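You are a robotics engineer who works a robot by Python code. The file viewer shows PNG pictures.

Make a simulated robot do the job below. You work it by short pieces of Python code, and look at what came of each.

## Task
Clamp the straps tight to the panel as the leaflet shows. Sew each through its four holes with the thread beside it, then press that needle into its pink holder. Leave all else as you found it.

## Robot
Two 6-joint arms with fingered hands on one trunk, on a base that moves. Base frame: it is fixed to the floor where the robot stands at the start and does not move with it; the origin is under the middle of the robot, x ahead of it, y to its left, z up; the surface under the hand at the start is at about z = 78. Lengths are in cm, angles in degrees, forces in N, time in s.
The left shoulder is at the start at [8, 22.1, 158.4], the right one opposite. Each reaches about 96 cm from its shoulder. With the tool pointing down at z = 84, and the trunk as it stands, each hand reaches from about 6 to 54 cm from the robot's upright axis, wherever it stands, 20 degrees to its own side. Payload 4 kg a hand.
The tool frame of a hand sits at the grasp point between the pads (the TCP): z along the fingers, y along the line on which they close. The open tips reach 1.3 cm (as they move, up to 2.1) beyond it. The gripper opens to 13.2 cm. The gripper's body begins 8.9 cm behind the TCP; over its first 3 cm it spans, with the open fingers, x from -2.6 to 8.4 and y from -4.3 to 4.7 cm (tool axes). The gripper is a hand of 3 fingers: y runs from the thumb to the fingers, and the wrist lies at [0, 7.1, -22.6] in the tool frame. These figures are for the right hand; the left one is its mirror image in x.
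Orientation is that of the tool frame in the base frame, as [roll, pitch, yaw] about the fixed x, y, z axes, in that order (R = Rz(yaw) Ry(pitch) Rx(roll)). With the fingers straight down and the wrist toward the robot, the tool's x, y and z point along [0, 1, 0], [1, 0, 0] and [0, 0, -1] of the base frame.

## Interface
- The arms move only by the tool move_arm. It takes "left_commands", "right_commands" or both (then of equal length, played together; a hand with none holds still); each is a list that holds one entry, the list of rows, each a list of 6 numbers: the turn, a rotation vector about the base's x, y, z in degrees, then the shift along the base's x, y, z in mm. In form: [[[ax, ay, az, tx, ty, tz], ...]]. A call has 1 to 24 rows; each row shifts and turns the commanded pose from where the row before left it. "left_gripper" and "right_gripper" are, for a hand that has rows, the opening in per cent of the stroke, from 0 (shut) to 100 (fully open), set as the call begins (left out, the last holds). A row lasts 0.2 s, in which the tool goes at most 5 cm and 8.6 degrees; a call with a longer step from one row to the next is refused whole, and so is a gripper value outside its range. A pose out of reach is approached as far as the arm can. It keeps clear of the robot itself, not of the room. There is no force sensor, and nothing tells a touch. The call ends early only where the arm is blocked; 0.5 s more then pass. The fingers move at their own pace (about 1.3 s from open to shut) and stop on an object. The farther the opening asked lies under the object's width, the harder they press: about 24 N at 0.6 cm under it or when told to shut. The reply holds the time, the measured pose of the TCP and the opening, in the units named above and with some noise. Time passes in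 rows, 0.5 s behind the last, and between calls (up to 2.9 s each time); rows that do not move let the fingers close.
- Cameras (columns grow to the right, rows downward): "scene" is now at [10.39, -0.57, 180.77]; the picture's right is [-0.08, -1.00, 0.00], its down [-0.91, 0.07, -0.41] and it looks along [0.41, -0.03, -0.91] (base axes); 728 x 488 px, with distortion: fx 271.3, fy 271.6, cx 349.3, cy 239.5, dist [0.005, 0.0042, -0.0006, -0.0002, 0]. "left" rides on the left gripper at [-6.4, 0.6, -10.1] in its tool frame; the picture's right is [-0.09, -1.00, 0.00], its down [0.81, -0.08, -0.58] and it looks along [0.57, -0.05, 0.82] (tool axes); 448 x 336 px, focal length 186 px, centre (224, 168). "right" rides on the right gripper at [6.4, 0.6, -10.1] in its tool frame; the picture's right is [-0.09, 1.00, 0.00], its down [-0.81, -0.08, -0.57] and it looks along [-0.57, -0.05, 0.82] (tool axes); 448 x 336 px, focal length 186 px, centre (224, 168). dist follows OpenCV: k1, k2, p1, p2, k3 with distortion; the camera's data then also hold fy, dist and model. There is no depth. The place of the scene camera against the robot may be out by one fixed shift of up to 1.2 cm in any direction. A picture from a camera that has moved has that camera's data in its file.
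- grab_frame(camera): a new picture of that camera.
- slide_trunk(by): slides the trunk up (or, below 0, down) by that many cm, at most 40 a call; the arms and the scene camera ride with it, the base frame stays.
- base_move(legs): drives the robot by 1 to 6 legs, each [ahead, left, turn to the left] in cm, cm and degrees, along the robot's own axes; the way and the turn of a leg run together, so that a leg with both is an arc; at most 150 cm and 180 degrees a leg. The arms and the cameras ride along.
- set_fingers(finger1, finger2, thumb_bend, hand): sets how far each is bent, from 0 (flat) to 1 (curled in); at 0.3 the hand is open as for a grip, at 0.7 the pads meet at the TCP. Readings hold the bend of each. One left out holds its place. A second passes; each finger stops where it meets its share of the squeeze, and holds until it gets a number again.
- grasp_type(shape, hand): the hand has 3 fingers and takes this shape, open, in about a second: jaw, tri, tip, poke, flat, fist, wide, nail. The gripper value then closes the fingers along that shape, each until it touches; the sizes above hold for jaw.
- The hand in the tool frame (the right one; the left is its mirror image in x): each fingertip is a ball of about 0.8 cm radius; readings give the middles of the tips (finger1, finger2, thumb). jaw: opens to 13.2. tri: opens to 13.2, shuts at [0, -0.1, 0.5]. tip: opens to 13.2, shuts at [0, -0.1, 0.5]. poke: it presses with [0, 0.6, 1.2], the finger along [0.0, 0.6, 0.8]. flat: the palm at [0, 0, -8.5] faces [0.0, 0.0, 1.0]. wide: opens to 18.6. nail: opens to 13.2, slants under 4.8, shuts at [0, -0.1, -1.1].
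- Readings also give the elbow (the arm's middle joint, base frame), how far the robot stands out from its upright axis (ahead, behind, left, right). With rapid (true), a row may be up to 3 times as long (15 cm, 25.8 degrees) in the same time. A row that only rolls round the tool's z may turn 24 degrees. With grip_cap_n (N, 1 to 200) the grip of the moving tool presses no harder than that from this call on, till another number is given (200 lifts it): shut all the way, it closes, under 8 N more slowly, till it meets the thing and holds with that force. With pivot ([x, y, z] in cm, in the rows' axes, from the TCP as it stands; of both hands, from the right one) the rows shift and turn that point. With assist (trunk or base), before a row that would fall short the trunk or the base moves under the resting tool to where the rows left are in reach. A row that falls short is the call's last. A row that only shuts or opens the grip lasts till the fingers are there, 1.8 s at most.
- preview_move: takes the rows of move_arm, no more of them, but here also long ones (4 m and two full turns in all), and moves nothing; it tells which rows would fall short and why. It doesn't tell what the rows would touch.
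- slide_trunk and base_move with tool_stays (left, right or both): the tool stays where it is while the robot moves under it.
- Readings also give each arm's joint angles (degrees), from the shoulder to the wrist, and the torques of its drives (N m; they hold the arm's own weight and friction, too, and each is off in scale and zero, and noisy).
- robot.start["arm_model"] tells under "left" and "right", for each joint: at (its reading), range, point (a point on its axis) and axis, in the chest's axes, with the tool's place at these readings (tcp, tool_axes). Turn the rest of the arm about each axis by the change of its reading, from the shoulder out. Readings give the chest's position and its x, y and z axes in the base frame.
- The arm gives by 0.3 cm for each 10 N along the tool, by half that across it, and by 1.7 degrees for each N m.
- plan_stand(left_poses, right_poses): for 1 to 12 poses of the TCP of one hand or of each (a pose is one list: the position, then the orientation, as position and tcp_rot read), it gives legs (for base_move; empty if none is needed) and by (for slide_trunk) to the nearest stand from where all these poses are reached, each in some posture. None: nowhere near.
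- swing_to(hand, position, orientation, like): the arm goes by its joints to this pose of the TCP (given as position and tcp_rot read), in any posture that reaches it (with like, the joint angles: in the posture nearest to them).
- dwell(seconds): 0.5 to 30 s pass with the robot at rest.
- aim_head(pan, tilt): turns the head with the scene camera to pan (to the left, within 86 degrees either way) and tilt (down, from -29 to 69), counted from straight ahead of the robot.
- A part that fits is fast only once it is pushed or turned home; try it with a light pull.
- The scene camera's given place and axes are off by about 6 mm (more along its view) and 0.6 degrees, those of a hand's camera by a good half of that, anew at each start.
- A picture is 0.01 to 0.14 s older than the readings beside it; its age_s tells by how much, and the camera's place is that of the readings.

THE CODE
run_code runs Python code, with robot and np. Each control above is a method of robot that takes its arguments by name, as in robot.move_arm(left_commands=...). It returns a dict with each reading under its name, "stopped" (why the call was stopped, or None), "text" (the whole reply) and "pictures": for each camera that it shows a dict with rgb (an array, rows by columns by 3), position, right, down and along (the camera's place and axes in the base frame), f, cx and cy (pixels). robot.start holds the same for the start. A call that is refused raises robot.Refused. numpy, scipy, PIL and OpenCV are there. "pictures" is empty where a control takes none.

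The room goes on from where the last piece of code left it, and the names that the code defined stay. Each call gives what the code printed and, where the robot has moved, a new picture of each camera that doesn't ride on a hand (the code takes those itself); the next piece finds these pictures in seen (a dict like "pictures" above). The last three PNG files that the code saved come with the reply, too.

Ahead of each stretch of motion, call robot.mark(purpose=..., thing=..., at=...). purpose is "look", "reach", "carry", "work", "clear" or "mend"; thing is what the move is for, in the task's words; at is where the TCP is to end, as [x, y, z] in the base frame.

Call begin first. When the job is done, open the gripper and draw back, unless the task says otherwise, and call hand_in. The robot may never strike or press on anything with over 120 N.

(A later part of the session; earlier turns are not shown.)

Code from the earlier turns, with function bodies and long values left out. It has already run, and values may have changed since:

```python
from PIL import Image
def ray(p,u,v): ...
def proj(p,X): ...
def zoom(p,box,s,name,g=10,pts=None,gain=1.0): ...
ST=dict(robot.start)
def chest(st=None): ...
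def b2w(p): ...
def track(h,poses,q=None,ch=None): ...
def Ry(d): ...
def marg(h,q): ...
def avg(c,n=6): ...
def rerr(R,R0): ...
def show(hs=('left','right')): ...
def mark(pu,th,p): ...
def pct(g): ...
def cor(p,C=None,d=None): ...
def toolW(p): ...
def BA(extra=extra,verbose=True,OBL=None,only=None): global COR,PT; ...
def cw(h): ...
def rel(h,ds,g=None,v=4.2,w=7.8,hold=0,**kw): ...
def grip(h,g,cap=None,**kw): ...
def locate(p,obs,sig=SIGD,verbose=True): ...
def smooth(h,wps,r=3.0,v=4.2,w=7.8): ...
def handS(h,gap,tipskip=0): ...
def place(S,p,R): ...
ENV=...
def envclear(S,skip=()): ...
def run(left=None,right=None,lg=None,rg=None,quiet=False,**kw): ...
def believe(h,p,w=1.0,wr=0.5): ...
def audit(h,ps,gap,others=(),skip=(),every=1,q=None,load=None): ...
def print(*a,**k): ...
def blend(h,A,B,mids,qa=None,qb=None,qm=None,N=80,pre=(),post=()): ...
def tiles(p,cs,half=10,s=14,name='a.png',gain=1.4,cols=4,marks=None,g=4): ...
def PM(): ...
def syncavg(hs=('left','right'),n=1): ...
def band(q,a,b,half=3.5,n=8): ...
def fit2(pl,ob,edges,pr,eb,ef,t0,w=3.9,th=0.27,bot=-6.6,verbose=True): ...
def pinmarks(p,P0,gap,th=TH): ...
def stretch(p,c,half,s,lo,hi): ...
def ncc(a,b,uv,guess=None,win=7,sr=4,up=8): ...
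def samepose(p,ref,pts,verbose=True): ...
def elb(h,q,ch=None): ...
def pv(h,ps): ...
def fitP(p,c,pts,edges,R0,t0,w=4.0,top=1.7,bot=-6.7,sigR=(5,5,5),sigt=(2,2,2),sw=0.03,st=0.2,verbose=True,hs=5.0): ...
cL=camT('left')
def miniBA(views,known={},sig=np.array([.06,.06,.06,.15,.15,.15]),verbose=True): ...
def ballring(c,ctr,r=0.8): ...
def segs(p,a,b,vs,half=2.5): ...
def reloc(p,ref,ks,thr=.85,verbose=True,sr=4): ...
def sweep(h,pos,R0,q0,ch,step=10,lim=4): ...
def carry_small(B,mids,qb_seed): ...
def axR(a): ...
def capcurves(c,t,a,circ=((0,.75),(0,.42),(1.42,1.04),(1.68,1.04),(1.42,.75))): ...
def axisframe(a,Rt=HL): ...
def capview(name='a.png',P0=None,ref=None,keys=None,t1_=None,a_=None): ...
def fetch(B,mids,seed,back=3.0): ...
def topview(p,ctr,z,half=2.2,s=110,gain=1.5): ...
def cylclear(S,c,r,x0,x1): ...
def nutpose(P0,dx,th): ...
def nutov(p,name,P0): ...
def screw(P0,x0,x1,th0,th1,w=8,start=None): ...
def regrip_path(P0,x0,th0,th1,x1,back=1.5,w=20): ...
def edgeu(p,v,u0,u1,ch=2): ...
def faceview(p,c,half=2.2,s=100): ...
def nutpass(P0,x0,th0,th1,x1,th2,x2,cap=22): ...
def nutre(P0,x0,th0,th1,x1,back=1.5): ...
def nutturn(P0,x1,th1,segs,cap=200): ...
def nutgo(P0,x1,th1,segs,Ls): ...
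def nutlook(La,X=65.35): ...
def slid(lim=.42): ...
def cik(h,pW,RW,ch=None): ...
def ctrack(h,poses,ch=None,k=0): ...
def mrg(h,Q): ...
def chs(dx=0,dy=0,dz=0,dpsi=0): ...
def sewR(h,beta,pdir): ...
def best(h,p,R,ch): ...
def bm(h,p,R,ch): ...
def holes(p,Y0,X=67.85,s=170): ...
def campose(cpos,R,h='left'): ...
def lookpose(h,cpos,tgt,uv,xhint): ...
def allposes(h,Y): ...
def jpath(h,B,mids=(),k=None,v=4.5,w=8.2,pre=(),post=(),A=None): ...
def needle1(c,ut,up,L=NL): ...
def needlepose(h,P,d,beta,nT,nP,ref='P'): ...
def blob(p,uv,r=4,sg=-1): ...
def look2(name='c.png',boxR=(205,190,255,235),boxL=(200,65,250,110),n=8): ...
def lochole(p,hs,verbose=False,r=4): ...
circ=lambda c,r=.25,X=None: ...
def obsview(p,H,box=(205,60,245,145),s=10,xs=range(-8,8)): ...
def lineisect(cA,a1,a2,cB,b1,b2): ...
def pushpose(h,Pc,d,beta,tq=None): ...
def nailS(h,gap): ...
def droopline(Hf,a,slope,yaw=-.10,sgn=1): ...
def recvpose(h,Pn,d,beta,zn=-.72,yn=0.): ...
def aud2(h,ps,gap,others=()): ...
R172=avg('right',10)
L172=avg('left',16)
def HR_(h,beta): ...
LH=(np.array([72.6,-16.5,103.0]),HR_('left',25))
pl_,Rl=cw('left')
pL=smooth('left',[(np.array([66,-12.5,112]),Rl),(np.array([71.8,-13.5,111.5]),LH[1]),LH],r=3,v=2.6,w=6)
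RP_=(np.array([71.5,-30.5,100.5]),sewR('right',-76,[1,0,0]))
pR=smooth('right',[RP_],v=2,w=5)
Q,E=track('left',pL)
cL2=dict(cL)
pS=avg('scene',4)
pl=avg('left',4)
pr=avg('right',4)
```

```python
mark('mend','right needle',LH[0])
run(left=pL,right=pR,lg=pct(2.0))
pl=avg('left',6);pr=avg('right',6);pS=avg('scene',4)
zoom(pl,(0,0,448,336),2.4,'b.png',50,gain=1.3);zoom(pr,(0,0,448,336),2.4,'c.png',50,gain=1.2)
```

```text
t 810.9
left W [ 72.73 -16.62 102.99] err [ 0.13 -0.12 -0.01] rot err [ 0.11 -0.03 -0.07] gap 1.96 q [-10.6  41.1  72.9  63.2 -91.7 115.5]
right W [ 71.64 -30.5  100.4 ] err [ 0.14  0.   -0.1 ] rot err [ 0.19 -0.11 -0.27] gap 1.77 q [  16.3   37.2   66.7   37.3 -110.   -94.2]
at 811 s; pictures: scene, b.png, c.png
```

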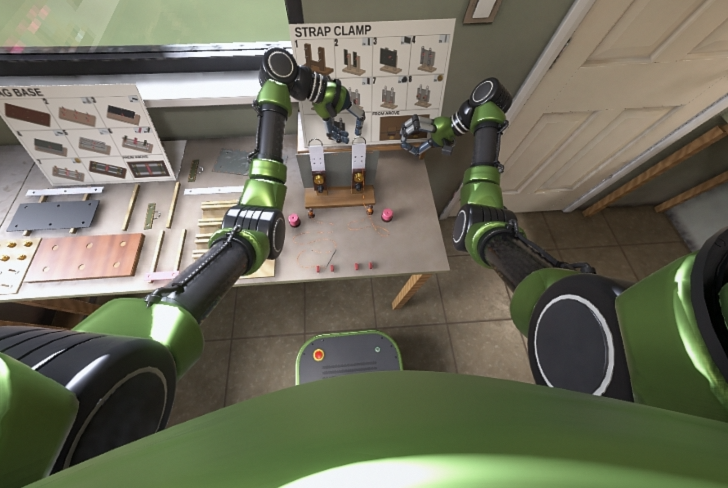

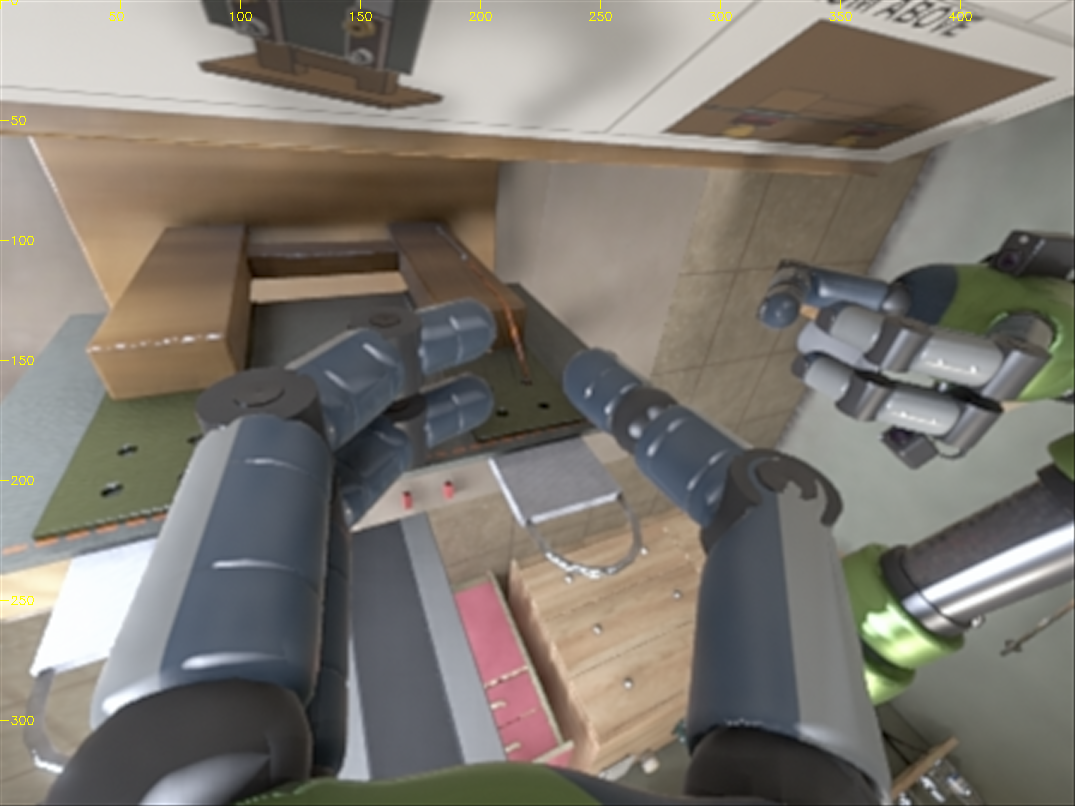

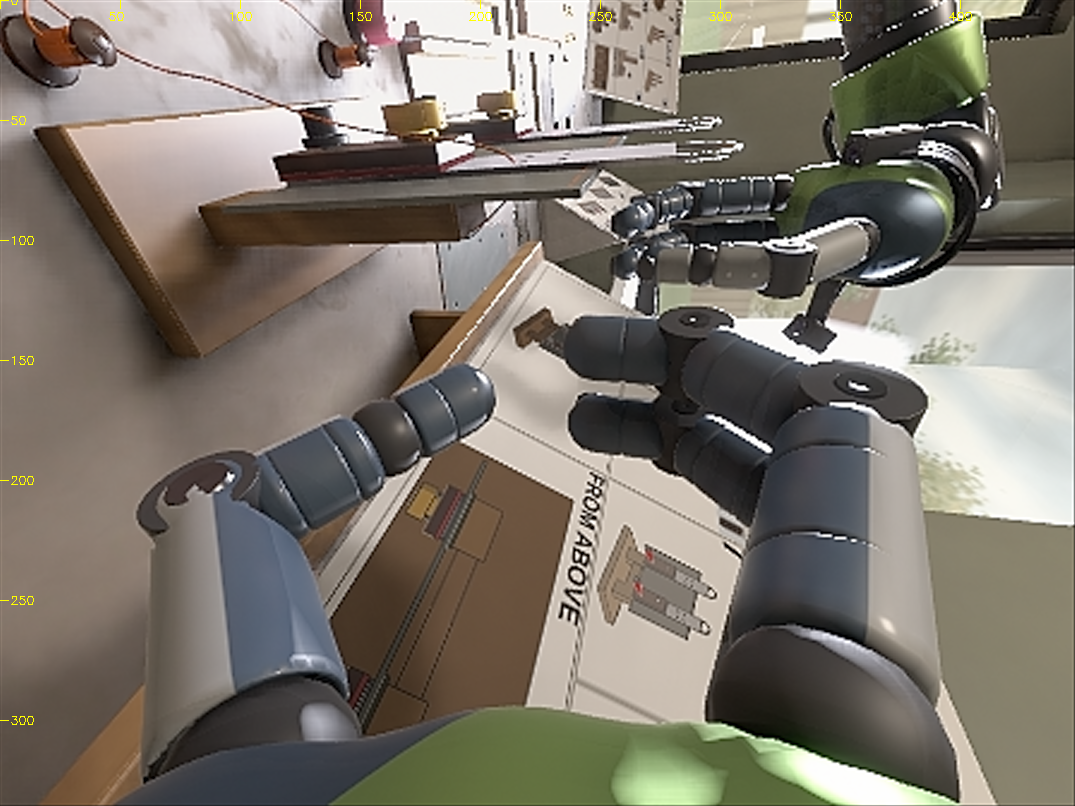

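```python
pl=avg('left',12);L156=pl
zoom(pl,(150,80,260,190),9,'a.png',10,gain=1.5)
zoom(pl,(170,85,225,140),18,'b.png',5,gain=1.7)
pr=avg('right',12);R156=pr
zoom(pr,(70,55,230,130),7,'c.png',10,gain=1.5)
c=cor(pl);print(c['position'])
for k in ['RpBL','RpBR','LpBR','LpBL','sRa','sRb','sRc','sRd']: print(k,PT[k],proj(c,PT[k]))
```

```text
[ 79.25 -11.99 112.16]
RpBL [ 70.78 -16.64  94.41] [185.   132.14]
RpBR [ 70.79 -20.56  94.35] [219.04 128.47]
LpBR [70.89 -8.62 94.38] [ 94.14 139.8 ]
LpBL [70.85 -4.72 94.37] [ 36.21 145.77]
sRa [ 67.88 -17.6   99.18] [208.8  179.32]
sRb [ 67.88 -19.39  99.21] [225.54 175.99]
sRc [ 67.88 -17.62  97.38] [202.7  168.92]
sRd [ 67.88 -19.41  97.41] [218.57 166.17]
at 815 s; pictures: a.png, b.png, c.png
```

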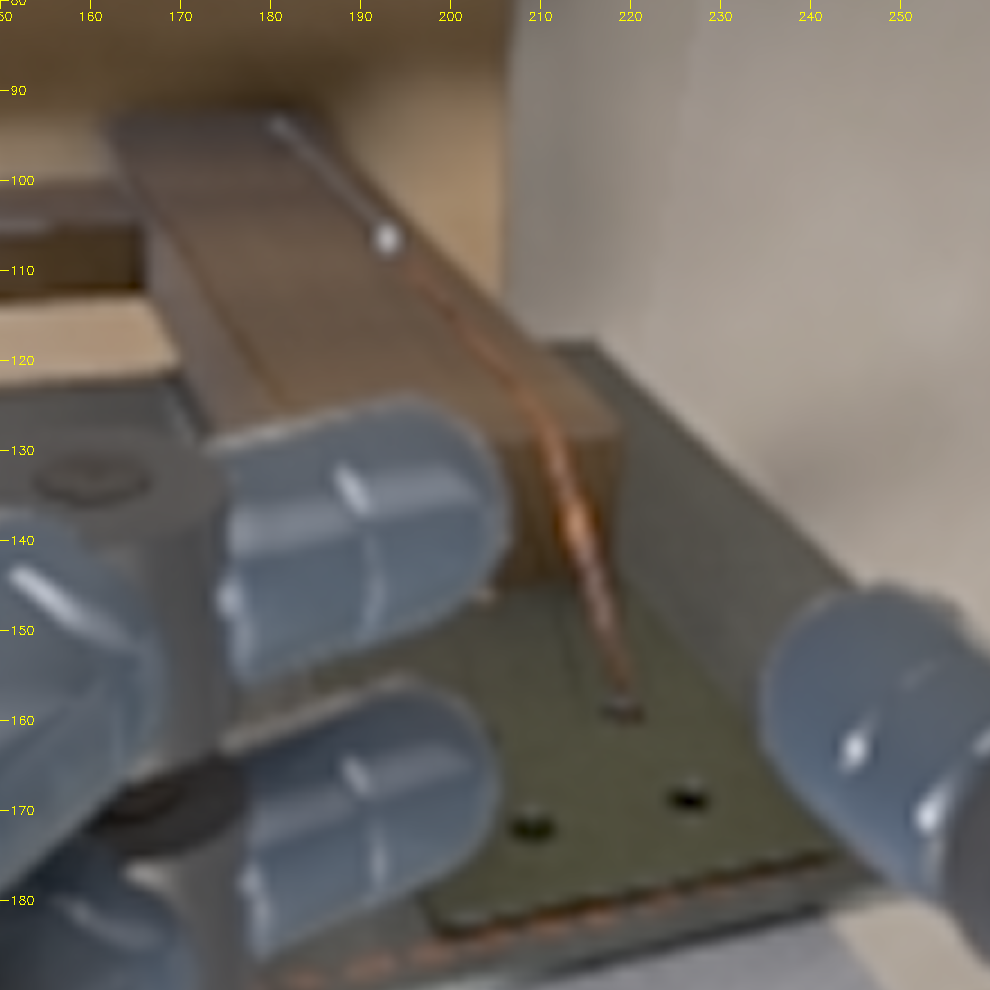

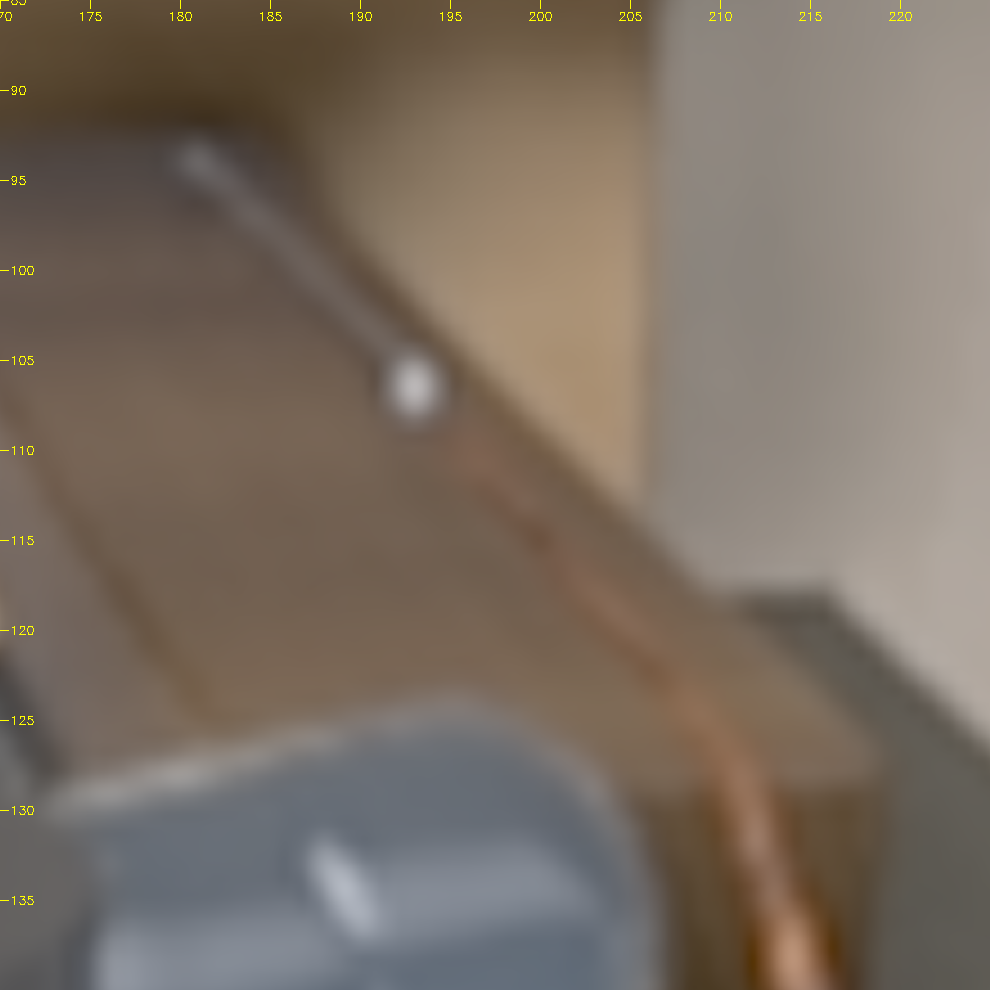

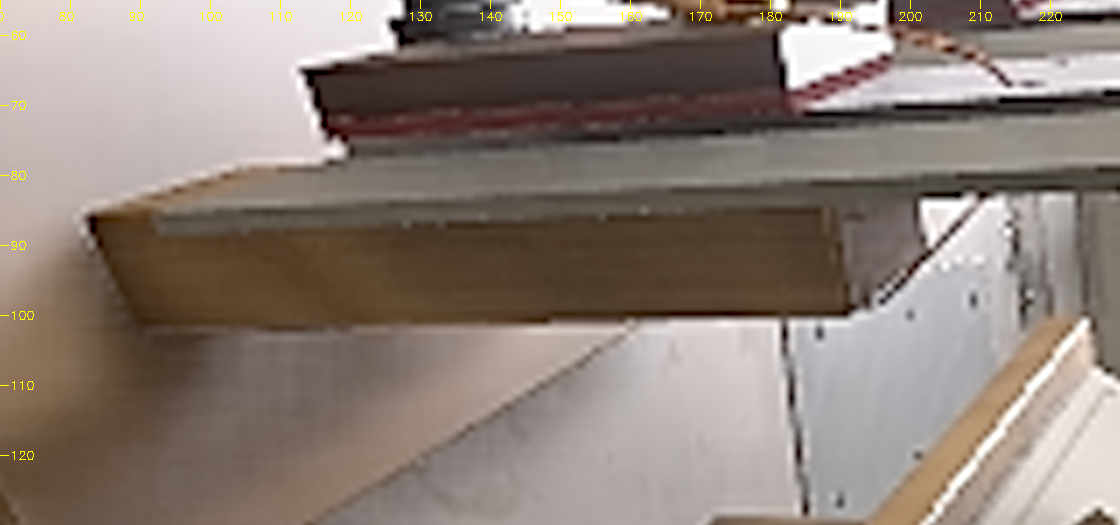

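```python
def onx(c,u,v,x):
    d=ray(c,u,v);o=np.array(c['position'],float);return o+d*(x-o[0])/d[0]
def ony(c,u,v,y):
    d=ray(c,u,v);o=np.array(c['position'],float);return o+d*(y-o[1])/d[1]
pl=L156;pl['d']=np.zeros(6)
zoom(pl,(20,85,130,215),8,'a.png',10,gain=1.5,pts=None)
c=cor(pl)
for nm,uv in (('post foot R',(184.5,92.5)),('post foot L',(161.5,92.8)),('point',(180.3,93.2)),('eye',(193,106.5)),('thr',(200,115)),('thr2',(205,121)),('edge',(211,128.7))):
    print(nm,[onx(c,*uv,x).round(2) for x in (70.8,70.93,71.1)])
for nm,uv in (('d',(219,159)),('b',(226.5,168.8)),('a',(209,172.2))): print(nm,onx(c,*uv,68.73))
```

```text
post foot R [array([ 70.8 , -20.79,  78.97]), array([ 70.93, -20.66,  79.48]), array([ 71.1 , -20.48,  80.14])]
post foot L [array([ 70.8 , -16.96,  78.96]), array([ 70.93, -16.88,  79.47]), array([ 71.1 , -16.78,  80.14])]
point [array([ 70.8 , -19.96,  79.37]), array([ 70.93, -19.84,  79.88]), array([ 71.1 , -19.68,  80.54])]
eye [array([ 70.8 , -19.97,  86.48]), array([ 70.93, -19.85,  86.88]), array([ 71.1 , -19.69,  87.39])]
thr [array([ 70.8 , -19.83,  89.91]), array([ 70.93, -19.71,  90.25]), array([ 71.1 , -19.56,  90.7 ])]
thr2 [array([ 70.8 , -19.76,  91.96]), array([ 70.93, -19.64,  92.27]), array([ 71.1 , -19.48,  92.68])]
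edge [array([ 70.8 , -19.63,  94.23]), array([ 70.93, -19.51,  94.51]), array([ 71.1 , -19.36,  94.87])]
d [ 68.73 -19.43  97.31]
b [ 68.73 -19.42  99.16]
a [ 68.73 -17.58  99.16]
at 815 s; pictures: a.png
```

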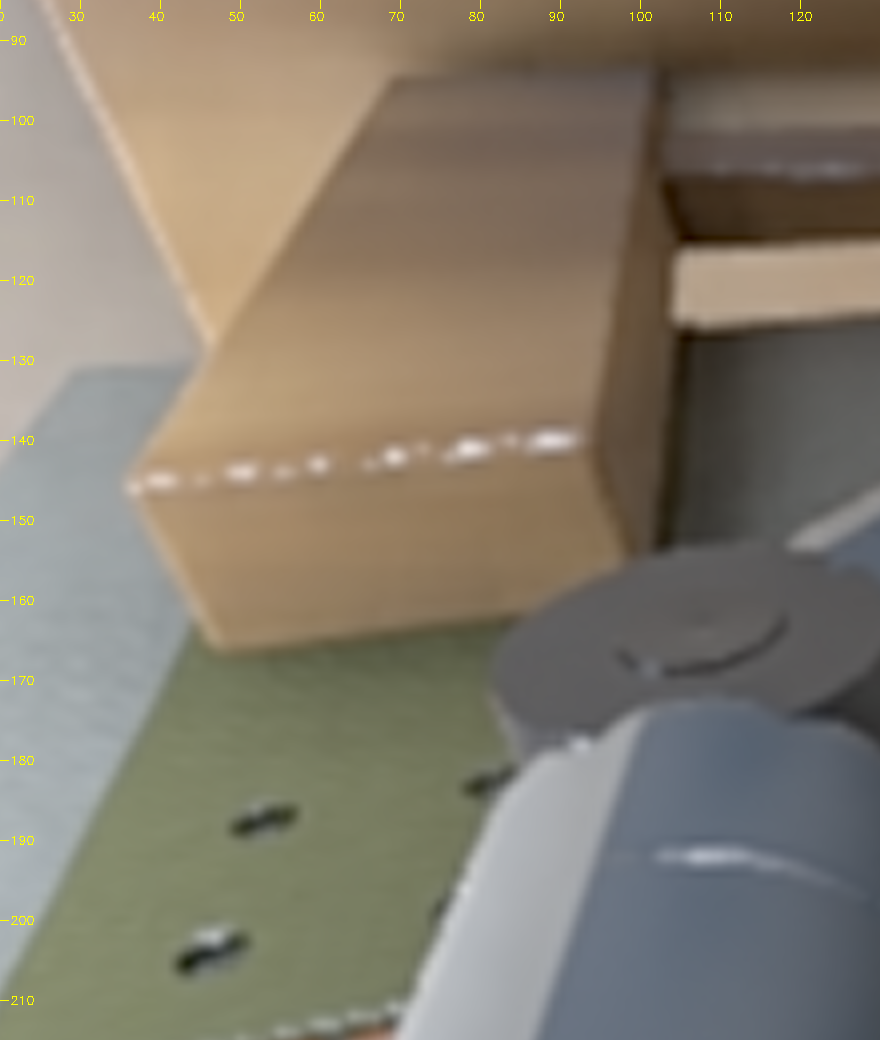

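```python
print(ENV)
print(ST['left_fingertips'],ST['left_bend'],ST['right_fingertips'],ST['right_bend'])
for b in (0,5,10,15,20,25):
    for t in (0,5,10):
        R=Ry(t)@HR_('left',b);print(b,t,R[:,2].round(2),[(round(marg('left',q),1),q.round(0)) for q in cik('left',np.array([70.8,-19.4,95.9]),R) if marg('left',q)>-10])
```

```text
{'table': ((39.3, -46, 73), (100, 150, 78)), 'jigbase': ((64.7, -24.7, 78), (74, -0.7, 79.7)), 'postL': ((68.75, -8.7, 79), (70.8, -4.7, 94.4)), 'postR': ((68.75, -20.7, 79), (70.8, -16.7, 94.4)), 'bar': ((68.8, -17, 81), (70.8, -8, 84.3)), 'pinLu': ((65.4, -7, 92.2), (69, -6.4, 92.8)), 'pinLl': ((65.4, -7, 87.2), (69, -6.4, 87.8)), 'pinRu': ((65.4, -19, 92.2), (69, -18.4, 92.8)), 'pinRl': ((65.4, -19, 87.2), (69, -18.4, 87.8)), 'holdL': ((58, 1.2, 78), (61.5, 4.7, 81.4)), 'holdR': ((58, -29.8, 78), (61.4, -26.4, 81.4)), 'bobL': ((60.8, -3.6, 78), (63.2, -1.2, 81.8)), 'bobR': ((60.8, -24.2, 78), (63.2, -21.8, 81.8)), 'shelf': ((75.5, -47, 78), (90, 0, 92.7)), 'rack': ((41, 8.6, 78), (69, 34, 78.6)), 'rails': ((48.3, 8.6, 78), (69, 34, 80.45)), 'stripL': ((68.4, -9, 86), (68.75, -4.4, 100.6)), 'stripR': ((68.4, -21, 86), (68.75, -16.4, 100.6)), 'panelJ': ((68.15, -24.3, 85.4), (68.47, -1.1, 101.1)), 'strapR': ((67.85, -20.6, 85.8), (68.2, -16.5, 107.4)), 'strapL': ((67.85, -8.9, 85.8), (68.2, -4.8, 107.4)), 'stackL': ((66.85, -8.7, 85.6), (68.2, -4.7, 94.4)), 'stackR': ((66.85, -20.7, 85.6), (68.2, -16.7, 94.4)), 'capL': ((65, -7.5, 86.6), (66.7, -5.9, 88.3)), 'capR': ((65, -19.5, 86.6), (66.7, -17.9, 88.3)), 'nutR': ((65.2, np.float64(-20.09), np.float64(91.07)), (66.7, np.float64(-17.290000000000003), np.float64(93.87))), 'nutL': ((65.3, np.float64(-8.08), np.float64(91.05999999999999)), (66.8, np.float64(-5.279999999999999), np.float64(93.86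)))}
[[-1.18, 1.76, 0.47], [1.22, 1.68, 0.49], [0.0, -1.97, 0.36]] [0.64, 0.64, 0.64] [[1.19, 1.65, -1.13], [-1.2, 1.76, -1.08], [0.01, -1.83, -1.28]] [0.7, 0.7, 0.5]
0 0 [ 0.  0. -1.] [(np.float64(23.7), array([-21.,  43.,  65.,  37., -91., 117.])), (np.float64(21.2), array([ -21.,   43.,   65., -143.,   91.,  -63.]))]
0 5 [-0.09  0.   -1.  ] [(np.float64(22.5), array([-21.,  47.,  58.,  39., -93., 118.])), (np.float64(22.5), array([ -21.,   47.,   58., -141.,   93.,  -62.]))]
0 10 [-0.17  0.   -0.98] [(np.float64(21.9), array([-20.,  51.,  50.,  41., -93., 118.])), (np.float64(21.9), array([ -20.,   51.,   50., -139.,   93.,  -62.]))]
5 0 [ 0.   -0.09 -1.  ] [(np.float64(24.9), array([-20.,  42.,  67.,  42., -90., 116.])), (np.float64(24.9), array([ -20.,   42.,   67., -138.,   90.,  -64.]))]
5 5 [-0.09 -0.09 -0.99] [(np.float64(23.6), array([-19.,  45.,  60.,  44., -91., 117.])), (np.float64(23.6), array([ -19.,   45.,   60., -136.,   91.,  -63.]))]
5 10 [-0.17 -0.09 -0.98] [(np.float64(22.7), array([-19.,  49.,  53.,  46., -92., 118.])), (np.float64(22.7), array([ -19.,   49.,   53., -134.,   92.,  -62.]))]
10 0 [ 0.   -0.17 -0.98] [(np.float64(26.1), array([-18.,  40.,  68.,  47., -89., 115.])), (np.float64(26.1), array([ -18.,   40.,   68., -133.,   89.,  -65.]))]
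10 5 [-0.09 -0.17 -0.98] [(np.float64(24.8), array([-18.,  44.,  62.,  49., -90., 116.])), (np.float64(24.8), array([ -18.,   44.,   62., -131.,   90.,  -64.]))]
10 10 [-0.17 -0.17 -0.97] [(np.float64(23.8), array([-17.,  47.,  55.,  50., -91., 117.])), (np.float64(23.8), array([ -17.,   47.,   55., -130.,   91.,  -63.]))]
15 0 [ 0.   -0.26 -0.97] [(np.float64(27.4), array([-16.,  39.,  68.,  52., -88., 113.])), (np.float64(27.4), array([ -16.,   39.,   68., -128.,   88.,  -67.]))]
15 5 [-0.08 -0.26 -0.96] [(np.float64(26.1), array([-16.,  42.,  63.,  54., -89., 115.])), (np.float64(26.1), array([ -16.,   42.,   63., -126.,   89.,  -65.]))]
15 10 [-0.17 -0.26 -0.95] [(np.float64(25.0), array([-16.,  45.,  56.,  55., -90., 116.])), (np.float64(25.0), array([ -16.,   45.,   56., -125.,   90.,  -64.]))]
20 0 [ 0.   -0.34 -0.94] [(np.float64(28.7), array([-15.,  38.,  68.,  58., -86., 111.])), (np.float64(28.7), array([ -15.,   38.,   68., -122.,   86.,  -69.]))]
20 5 [-0.08 -0.34 -0.94] [(np.float64(27.4), array([-15.,  41.,  63.,  59., -88., 113.])), (np.float64(27.4), array([ -15.,   41.,   63., -121.,   88.,  -67.]))]
20 10 [-0.16 -0.34 -0.93] [(np.float64(26.3), array([-14.,  44.,  57.,  60., -89., 114.])), (np.float64(26.3), array([ -14.,   44.,   57., -120.,   89.,  -66.]))]
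25 0 [ 0.   -0.42 -0.91] [(np.float64(29.9), array([-13.,  37.,  68.,  63., -85., 109.])), (np.float64(29.9), array([ -13.,   37.,   68., -117.,   85.,  -71.]))]
25 5 [-0.08 -0.42 -0.9 ] [(np.float64(28.6), array([-13.,  40.,  63.,  64., -86., 111.])), (np.float64(28.6), array([ -13.,   40.,   63., -116.,   86.,  -69.]))]
25 10 [-0.16 -0.42 -0.89] [(np.float64(27.6), array([-13.,  43.,  57.,  65., -87., 113.])), (np.float64(27.6), array([ -13.,   43.,   57., -115.,   87.,  -67.]))]
at 815 s; pictures: none, as the robot has not moved
```

```python
pl=L156;pl['d']=np.zeros(6)
locate(pl,{'RpBR':(218.8,128.2),'LpBL':(36.2,145.7),'LpBR':(94,139.7),(68.73,-19.56,97.38):(219,159),(68.73,-19.55,99.2):(226.5,168.8),(68.73,-17.75,99.18):(209,172.2)})
cl=cor(pl);print('left tool',toolW(pl)[0],cw('left')[0])
pr=R156;pr['d']=np.zeros(6);c=cor(pr)
print([ (k,proj(c,PT[k]).round(1)) for k in ('RpBR','RpBL','RpFR','sRa','sRb','sRc','sRd')])
zoom(pr,(180,55,240,110),16,'a.png',5,gain=1.0,pts=None)
for uv in ((210,83),(205,88.5),(200,94.5),(195.5,98.5),(191,99.7)): print(uv,ony(c,*uv,-19.55),ony(c,*uv,-20.56))
for uv in ((219,157),(216.5,148),(214,139),(211,129)): print(uv,[onx(cl,*uv,x).round(2) for x in (69,69.5,70,70.5,70.9)])
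```

```text
locate [ 0.05 -0.06  0.1   0.07  0.03  0.01] res px [-0.6  0.3 -0.1 -0.1 -0.3  0.1  0.5  0.1  0.3 -0.1  0.7 -0.3]
left tool [ 72.78 -16.67 103.09] [ 72.6 -16.5 103. ]
[('RpBR', array([191.3,  98.6])), ('RpBL', array([203.2,  89.6])), ('RpFR', array([187.5,  79.6])), ('sRa', array([236.8,  62.6])), ('sRb', array([233.8,  65.1])), ('sRc', array([221.1,  63.8])), ('sRd', array([217. ,  66.3]))]
(210, 83) [ 69.44 -19.55  96.45] [ 69.24 -20.56  96.8 ]
(205, 88.5) [ 70.   -19.55  95.78] [ 69.77 -20.56  96.16]
(200, 94.5) [ 70.63 -19.55  95.06] [ 70.37 -20.56  95.47]
(195.5, 98.5) [ 71.07 -19.55  94.41] [ 70.79 -20.56  94.86]
(191, 99.7) [ 71.19 -19.55  93.8 ] [ 70.91 -20.56  94.28]
(219, 157) [array([ 69.  , -19.49,  97.37]), array([ 69.5 , -19.13,  98.09]), array([ 70.  , -18.77,  98.81]), array([ 70.5 , -18.41,  99.54]), array([ 70.9 , -18.12, 100.12])]
(216.5, 148) [array([ 69.  , -19.98,  95.53]), array([ 69.5 , -19.6 ,  96.34]), array([ 70.  , -19.22,  97.15]), array([ 70.5 , -18.83,  97.96]), array([ 70.9 , -18.52,  98.61])]
(214, 139) [array([ 69.  , -20.57,  93.38]), array([ 69.5 , -20.15,  94.29]), array([ 70.  , -19.74,  95.21]), array([ 70.5 , -19.33,  96.13]), array([ 70.9 , -19.  ,  96.86])]
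(211, 129) [array([ 69.  , -21.31,  90.51]), array([ 69.5 , -20.86,  91.57]), array([ 70.  , -20.41,  92.62]), array([ 70.5 , -19.96,  93.68]), array([ 70.9 , -19.6 ,  94.52])]
at 815 s; pictures: a.png
```

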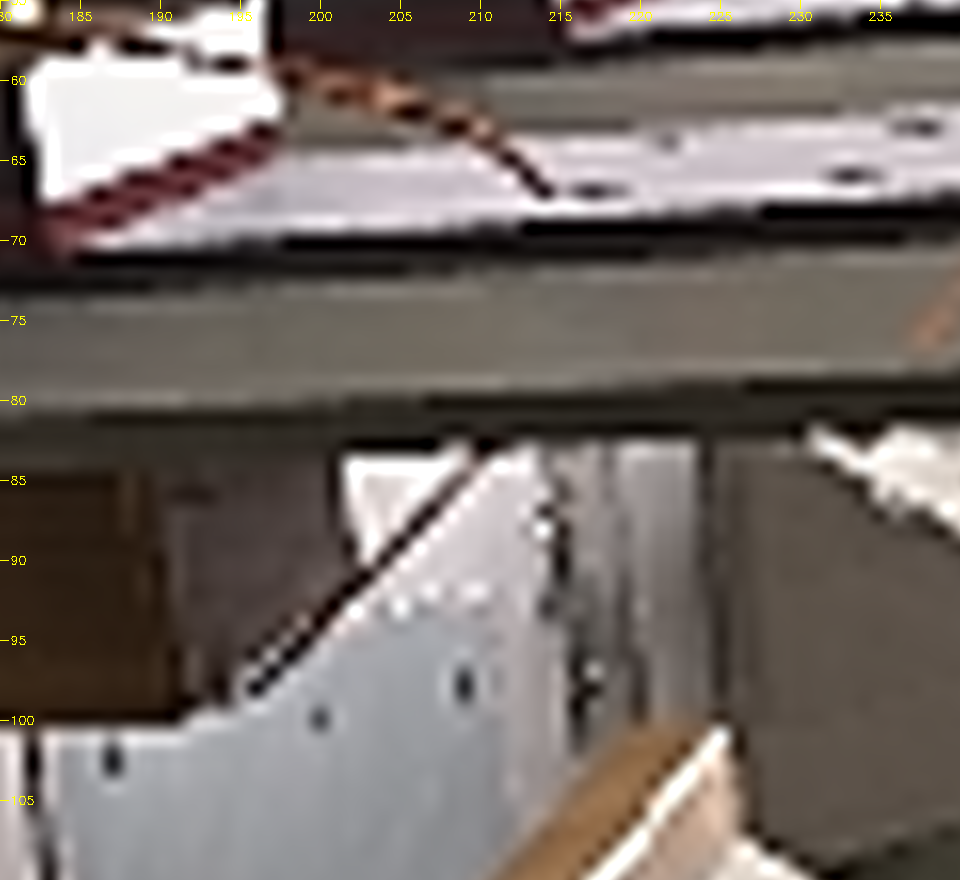

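```python
believe('left',L156)
RP=Ry(5)@HR_('left',0);PP=np.array([70.92,-19.85,95.72])
ps=smooth('left',[(PP+[.7,.2,3.2],RP),(PP+[.08,0,.45],RP)],r=2,v=2.0)
audit('left',ps,2.0)
S=place(handS('left',0),PP,RP);print(envclear(S))
mark('mend','right thread',PP)
run(left=ps)
pl=avg('left',8);pr=avg('right',8)
zoom(pl,(130,60,310,220),6,'a.png',10,gain=1.5);zoom(pr,(170,50,290,130),9,'b.png',10,gain=1.2)
```

```text
[ 72.6 -17.1 102.5] [-12.  43.  70.  60. -92. 116.]  env 2.1 stripR [] 
[ 72.3 -17.9 101.4] [-15.  45.  67.  53. -93. 117.]  env 1.5 stripR [] 
[ 72.  -18.7 100.2] [-17.  47.  64.  46. -94. 119.]  env 1.2 stripR [] 
[ 71.6 -19.5  98.7] [-20.  49.  59.  40. -94. 119.]  env 0.8 stripR [] 
[ 71.2 -19.8  97. ] [-21.  48.  58.  39. -93. 119.]  env 0.4 stripR [] 
[ 71.  -19.8  96.2] [-21.  48.  57.  39. -92. 118.]  env 0.2 stripR [] 
(np.float64(0.04544765480401314), 'postR')
t 816.8
left W [ 70.88 -19.82  96.09] err [-0.12  0.03 -0.08] rot err [-0.3   0.32  0.13] gap 1.96 q [-21.2  46.2  60.1  39.  -93.2 119.1]
at 817 s; pictures: scene, a.png, b.png
```

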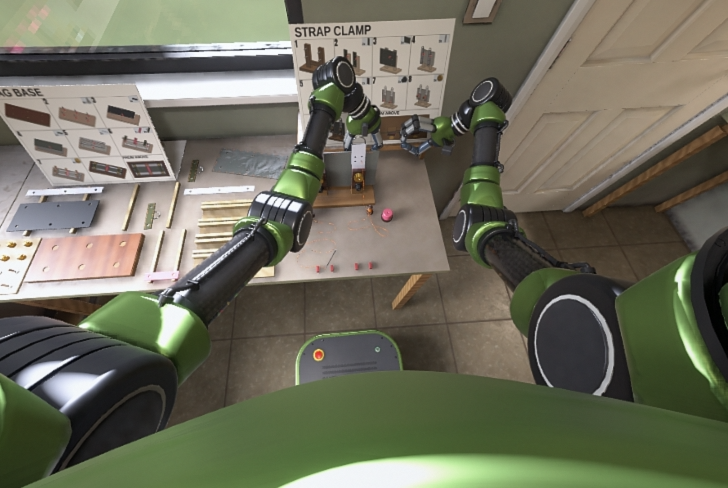

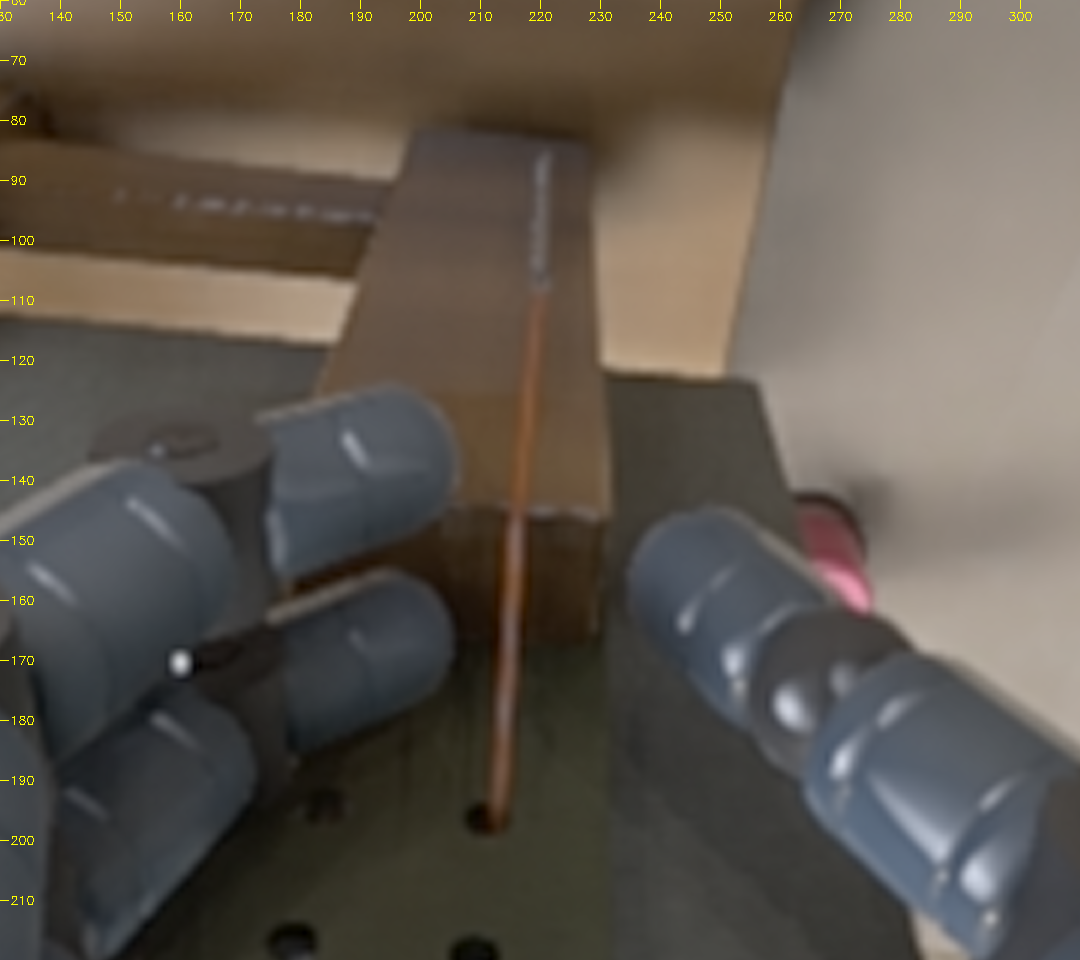

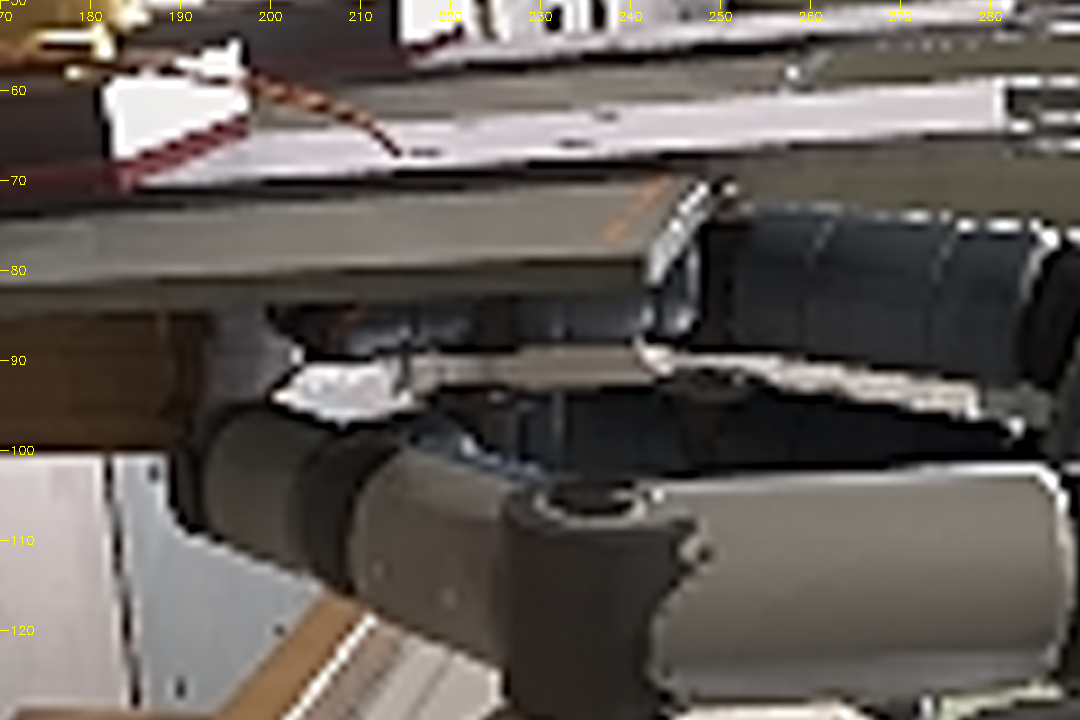

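```python
L157=pl;pl['d']=np.zeros(6)
zoom(pl,(165,180,240,235),14,'a.png',5,gain=2.2)
BK={'a':(68.73,-17.75,99.18),'b':(68.73,-19.55,99.2),'c':(68.73,-17.75,97.38),'d':(68.73,-19.55,97.38)}
print({k:proj(cor(pl),v).round(1) for k,v in BK.items()},proj(cor(pl),PT['RpBR']))
locate(pl,{'RpBR':(231.5,145.7),BK['d']:(211,196.3),BK['c']:(183.5,194.3),BK['b']:(208.7,219.2),BK['a']:(178.7,216.9),(68.73,-20.6,94.38):(229.5,166.5)})
t,R=toolW(pl);print(t,cw('left')[0],rerr(R,cw('left')[1]))
for tip in ST['left_fingertips']: print(t+R@np.array(tip))
cl=cor(pl);print(onx(cl,216,146,70.9),onx(cl,212.5,196,68.8))
```

```text
{'a': array([180.3, 216.9]), 'b': array([210.6, 219. ]), 'c': array([185.2, 194. ]), 'd': array([212.1, 195.8])} [229.66 146.4 ]
locate [-0.12 -0.05 -0.11  0.21  0.05  0.04] res px [-2.2  0.1  0.3 -0.5  0.5 -0.4  0.9  0.   0.2  0.1 -2.7  1.3]
[ 70.76 -19.88  95.99] [ 71.   -19.85  96.17] [-0.09  0.34  0.16]
[ 71.89 -18.12  95.41]
[ 69.51 -18.12  95.53]
[ 70.74 -21.85  95.64]
[ 70.9  -19.6   94.69] [ 68.8  -19.63  97.46]
at 817 s; pictures: a.png
```

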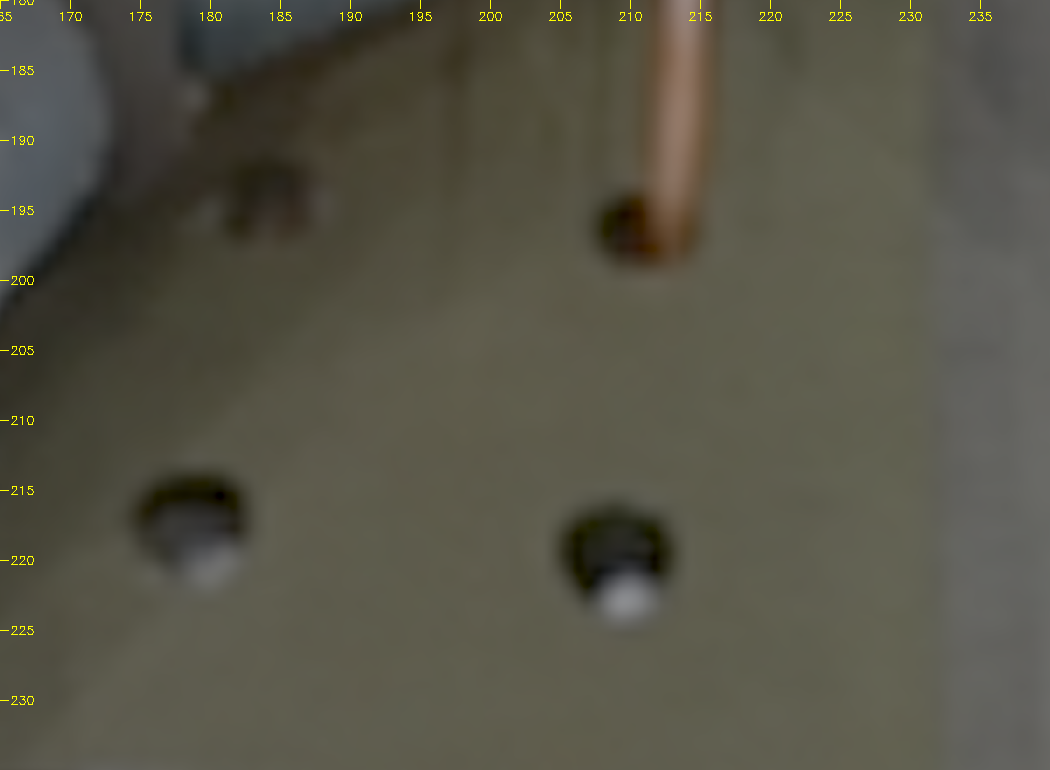

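```python
rel('left',[[.07,-.05,-.3]],v=1,quiet=True)
grip('left',0,cap=6)
pl=avg('left',8);pr=avg('right',8)
zoom(pl,(160,100,280,220),9,'a.png',10,gain=1.6);zoom(pr,(170,50,290,130),9,'b.png',10,gain=1.2);show(['left'])
```

```text
t 821.8 gap 0.02 [[-1.19, 0.14, 0.62], [1.2, 0.46, 0.52], [0.0, -0.72, 0.42]] [0.72, 0.71, 0.7]
left W [ 71.   -19.98  95.83] err [-0.07 -0.08 -0.04] rot err [-0.34  0.18  0.14] gap 0.02 q [-21.2  46.4  59.3  39.  -92.7 118.7]
at 823 s; pictures: scene, a.png, b.png
```

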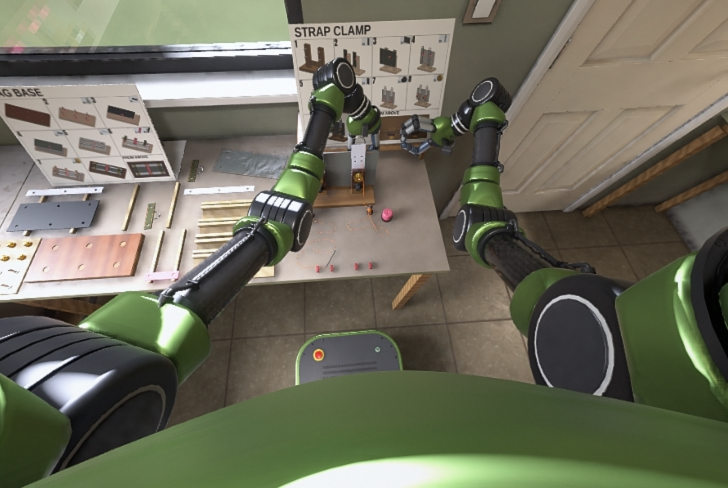

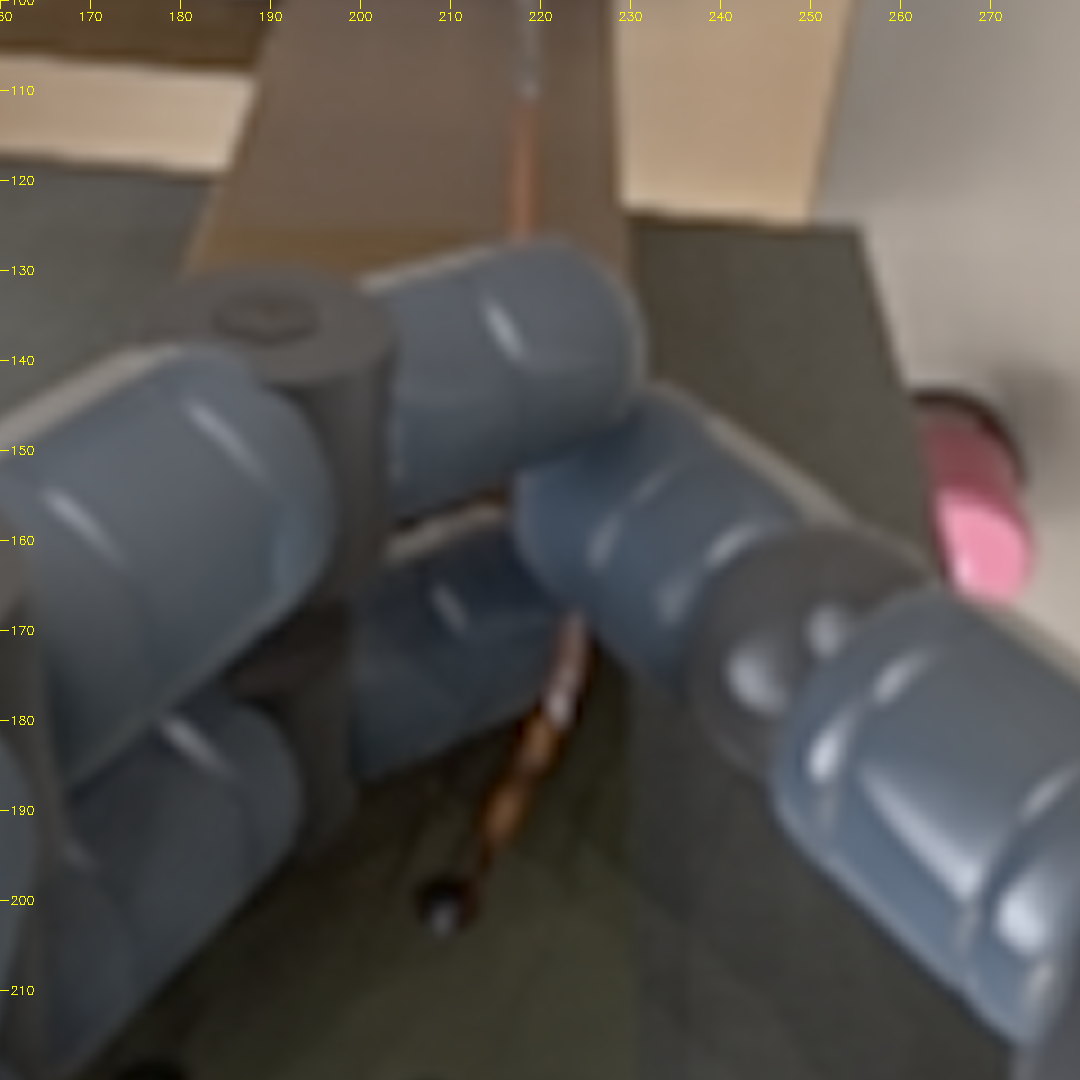

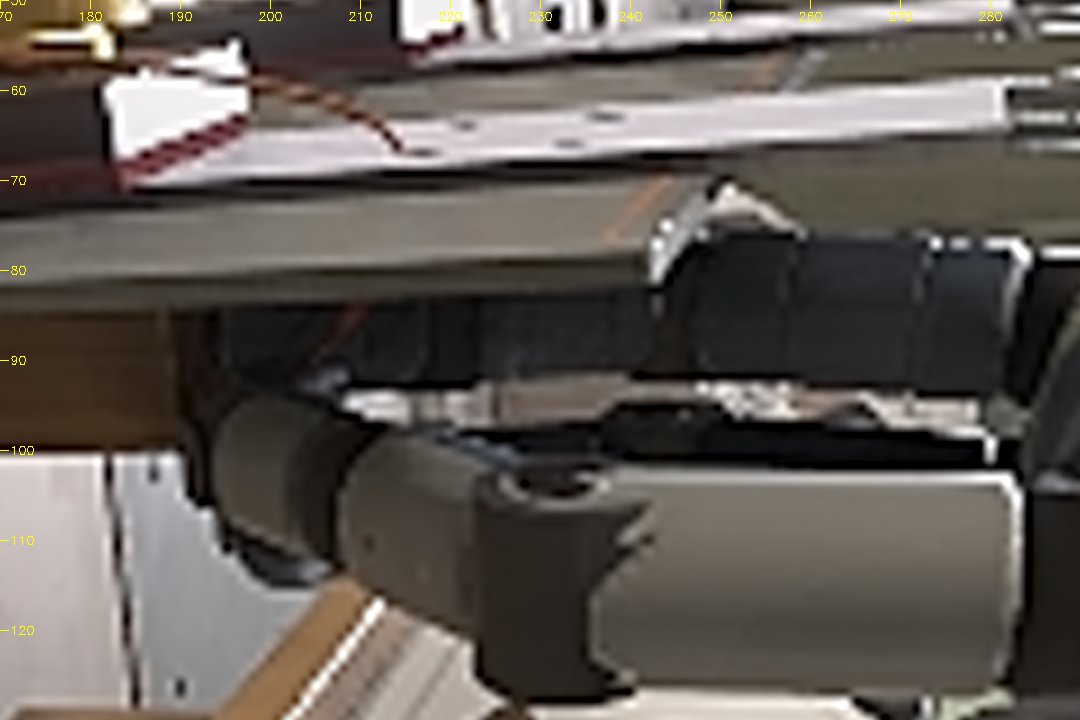

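```python
rel('left',[[.25,0,1.0],[.75,-.3,4]],v=1.2)
pl=avg('left',6);pr=avg('right',6);print(ST['left_fingertips'])
zoom(pl,(160,60,280,200),8,'a.png',10,gain=1.6);zoom(pr,(100,50,290,150),6,'b.png',10,gain=1.2)
```

```text
t 828.2
left W [ 71.89 -20.15 100.83] err [-0.18  0.05 -0.04] rot err [-0.19  0.1   0.07] gap 0.02 q [-21.1  50.2  60.5  39.3 -96.6 121.7]
[[-1.19, 0.14, 0.62], [1.2, 0.46, 0.52], [0.02, -0.5, 0.44]]
at 828 s; pictures: scene, a.png, b.png
```

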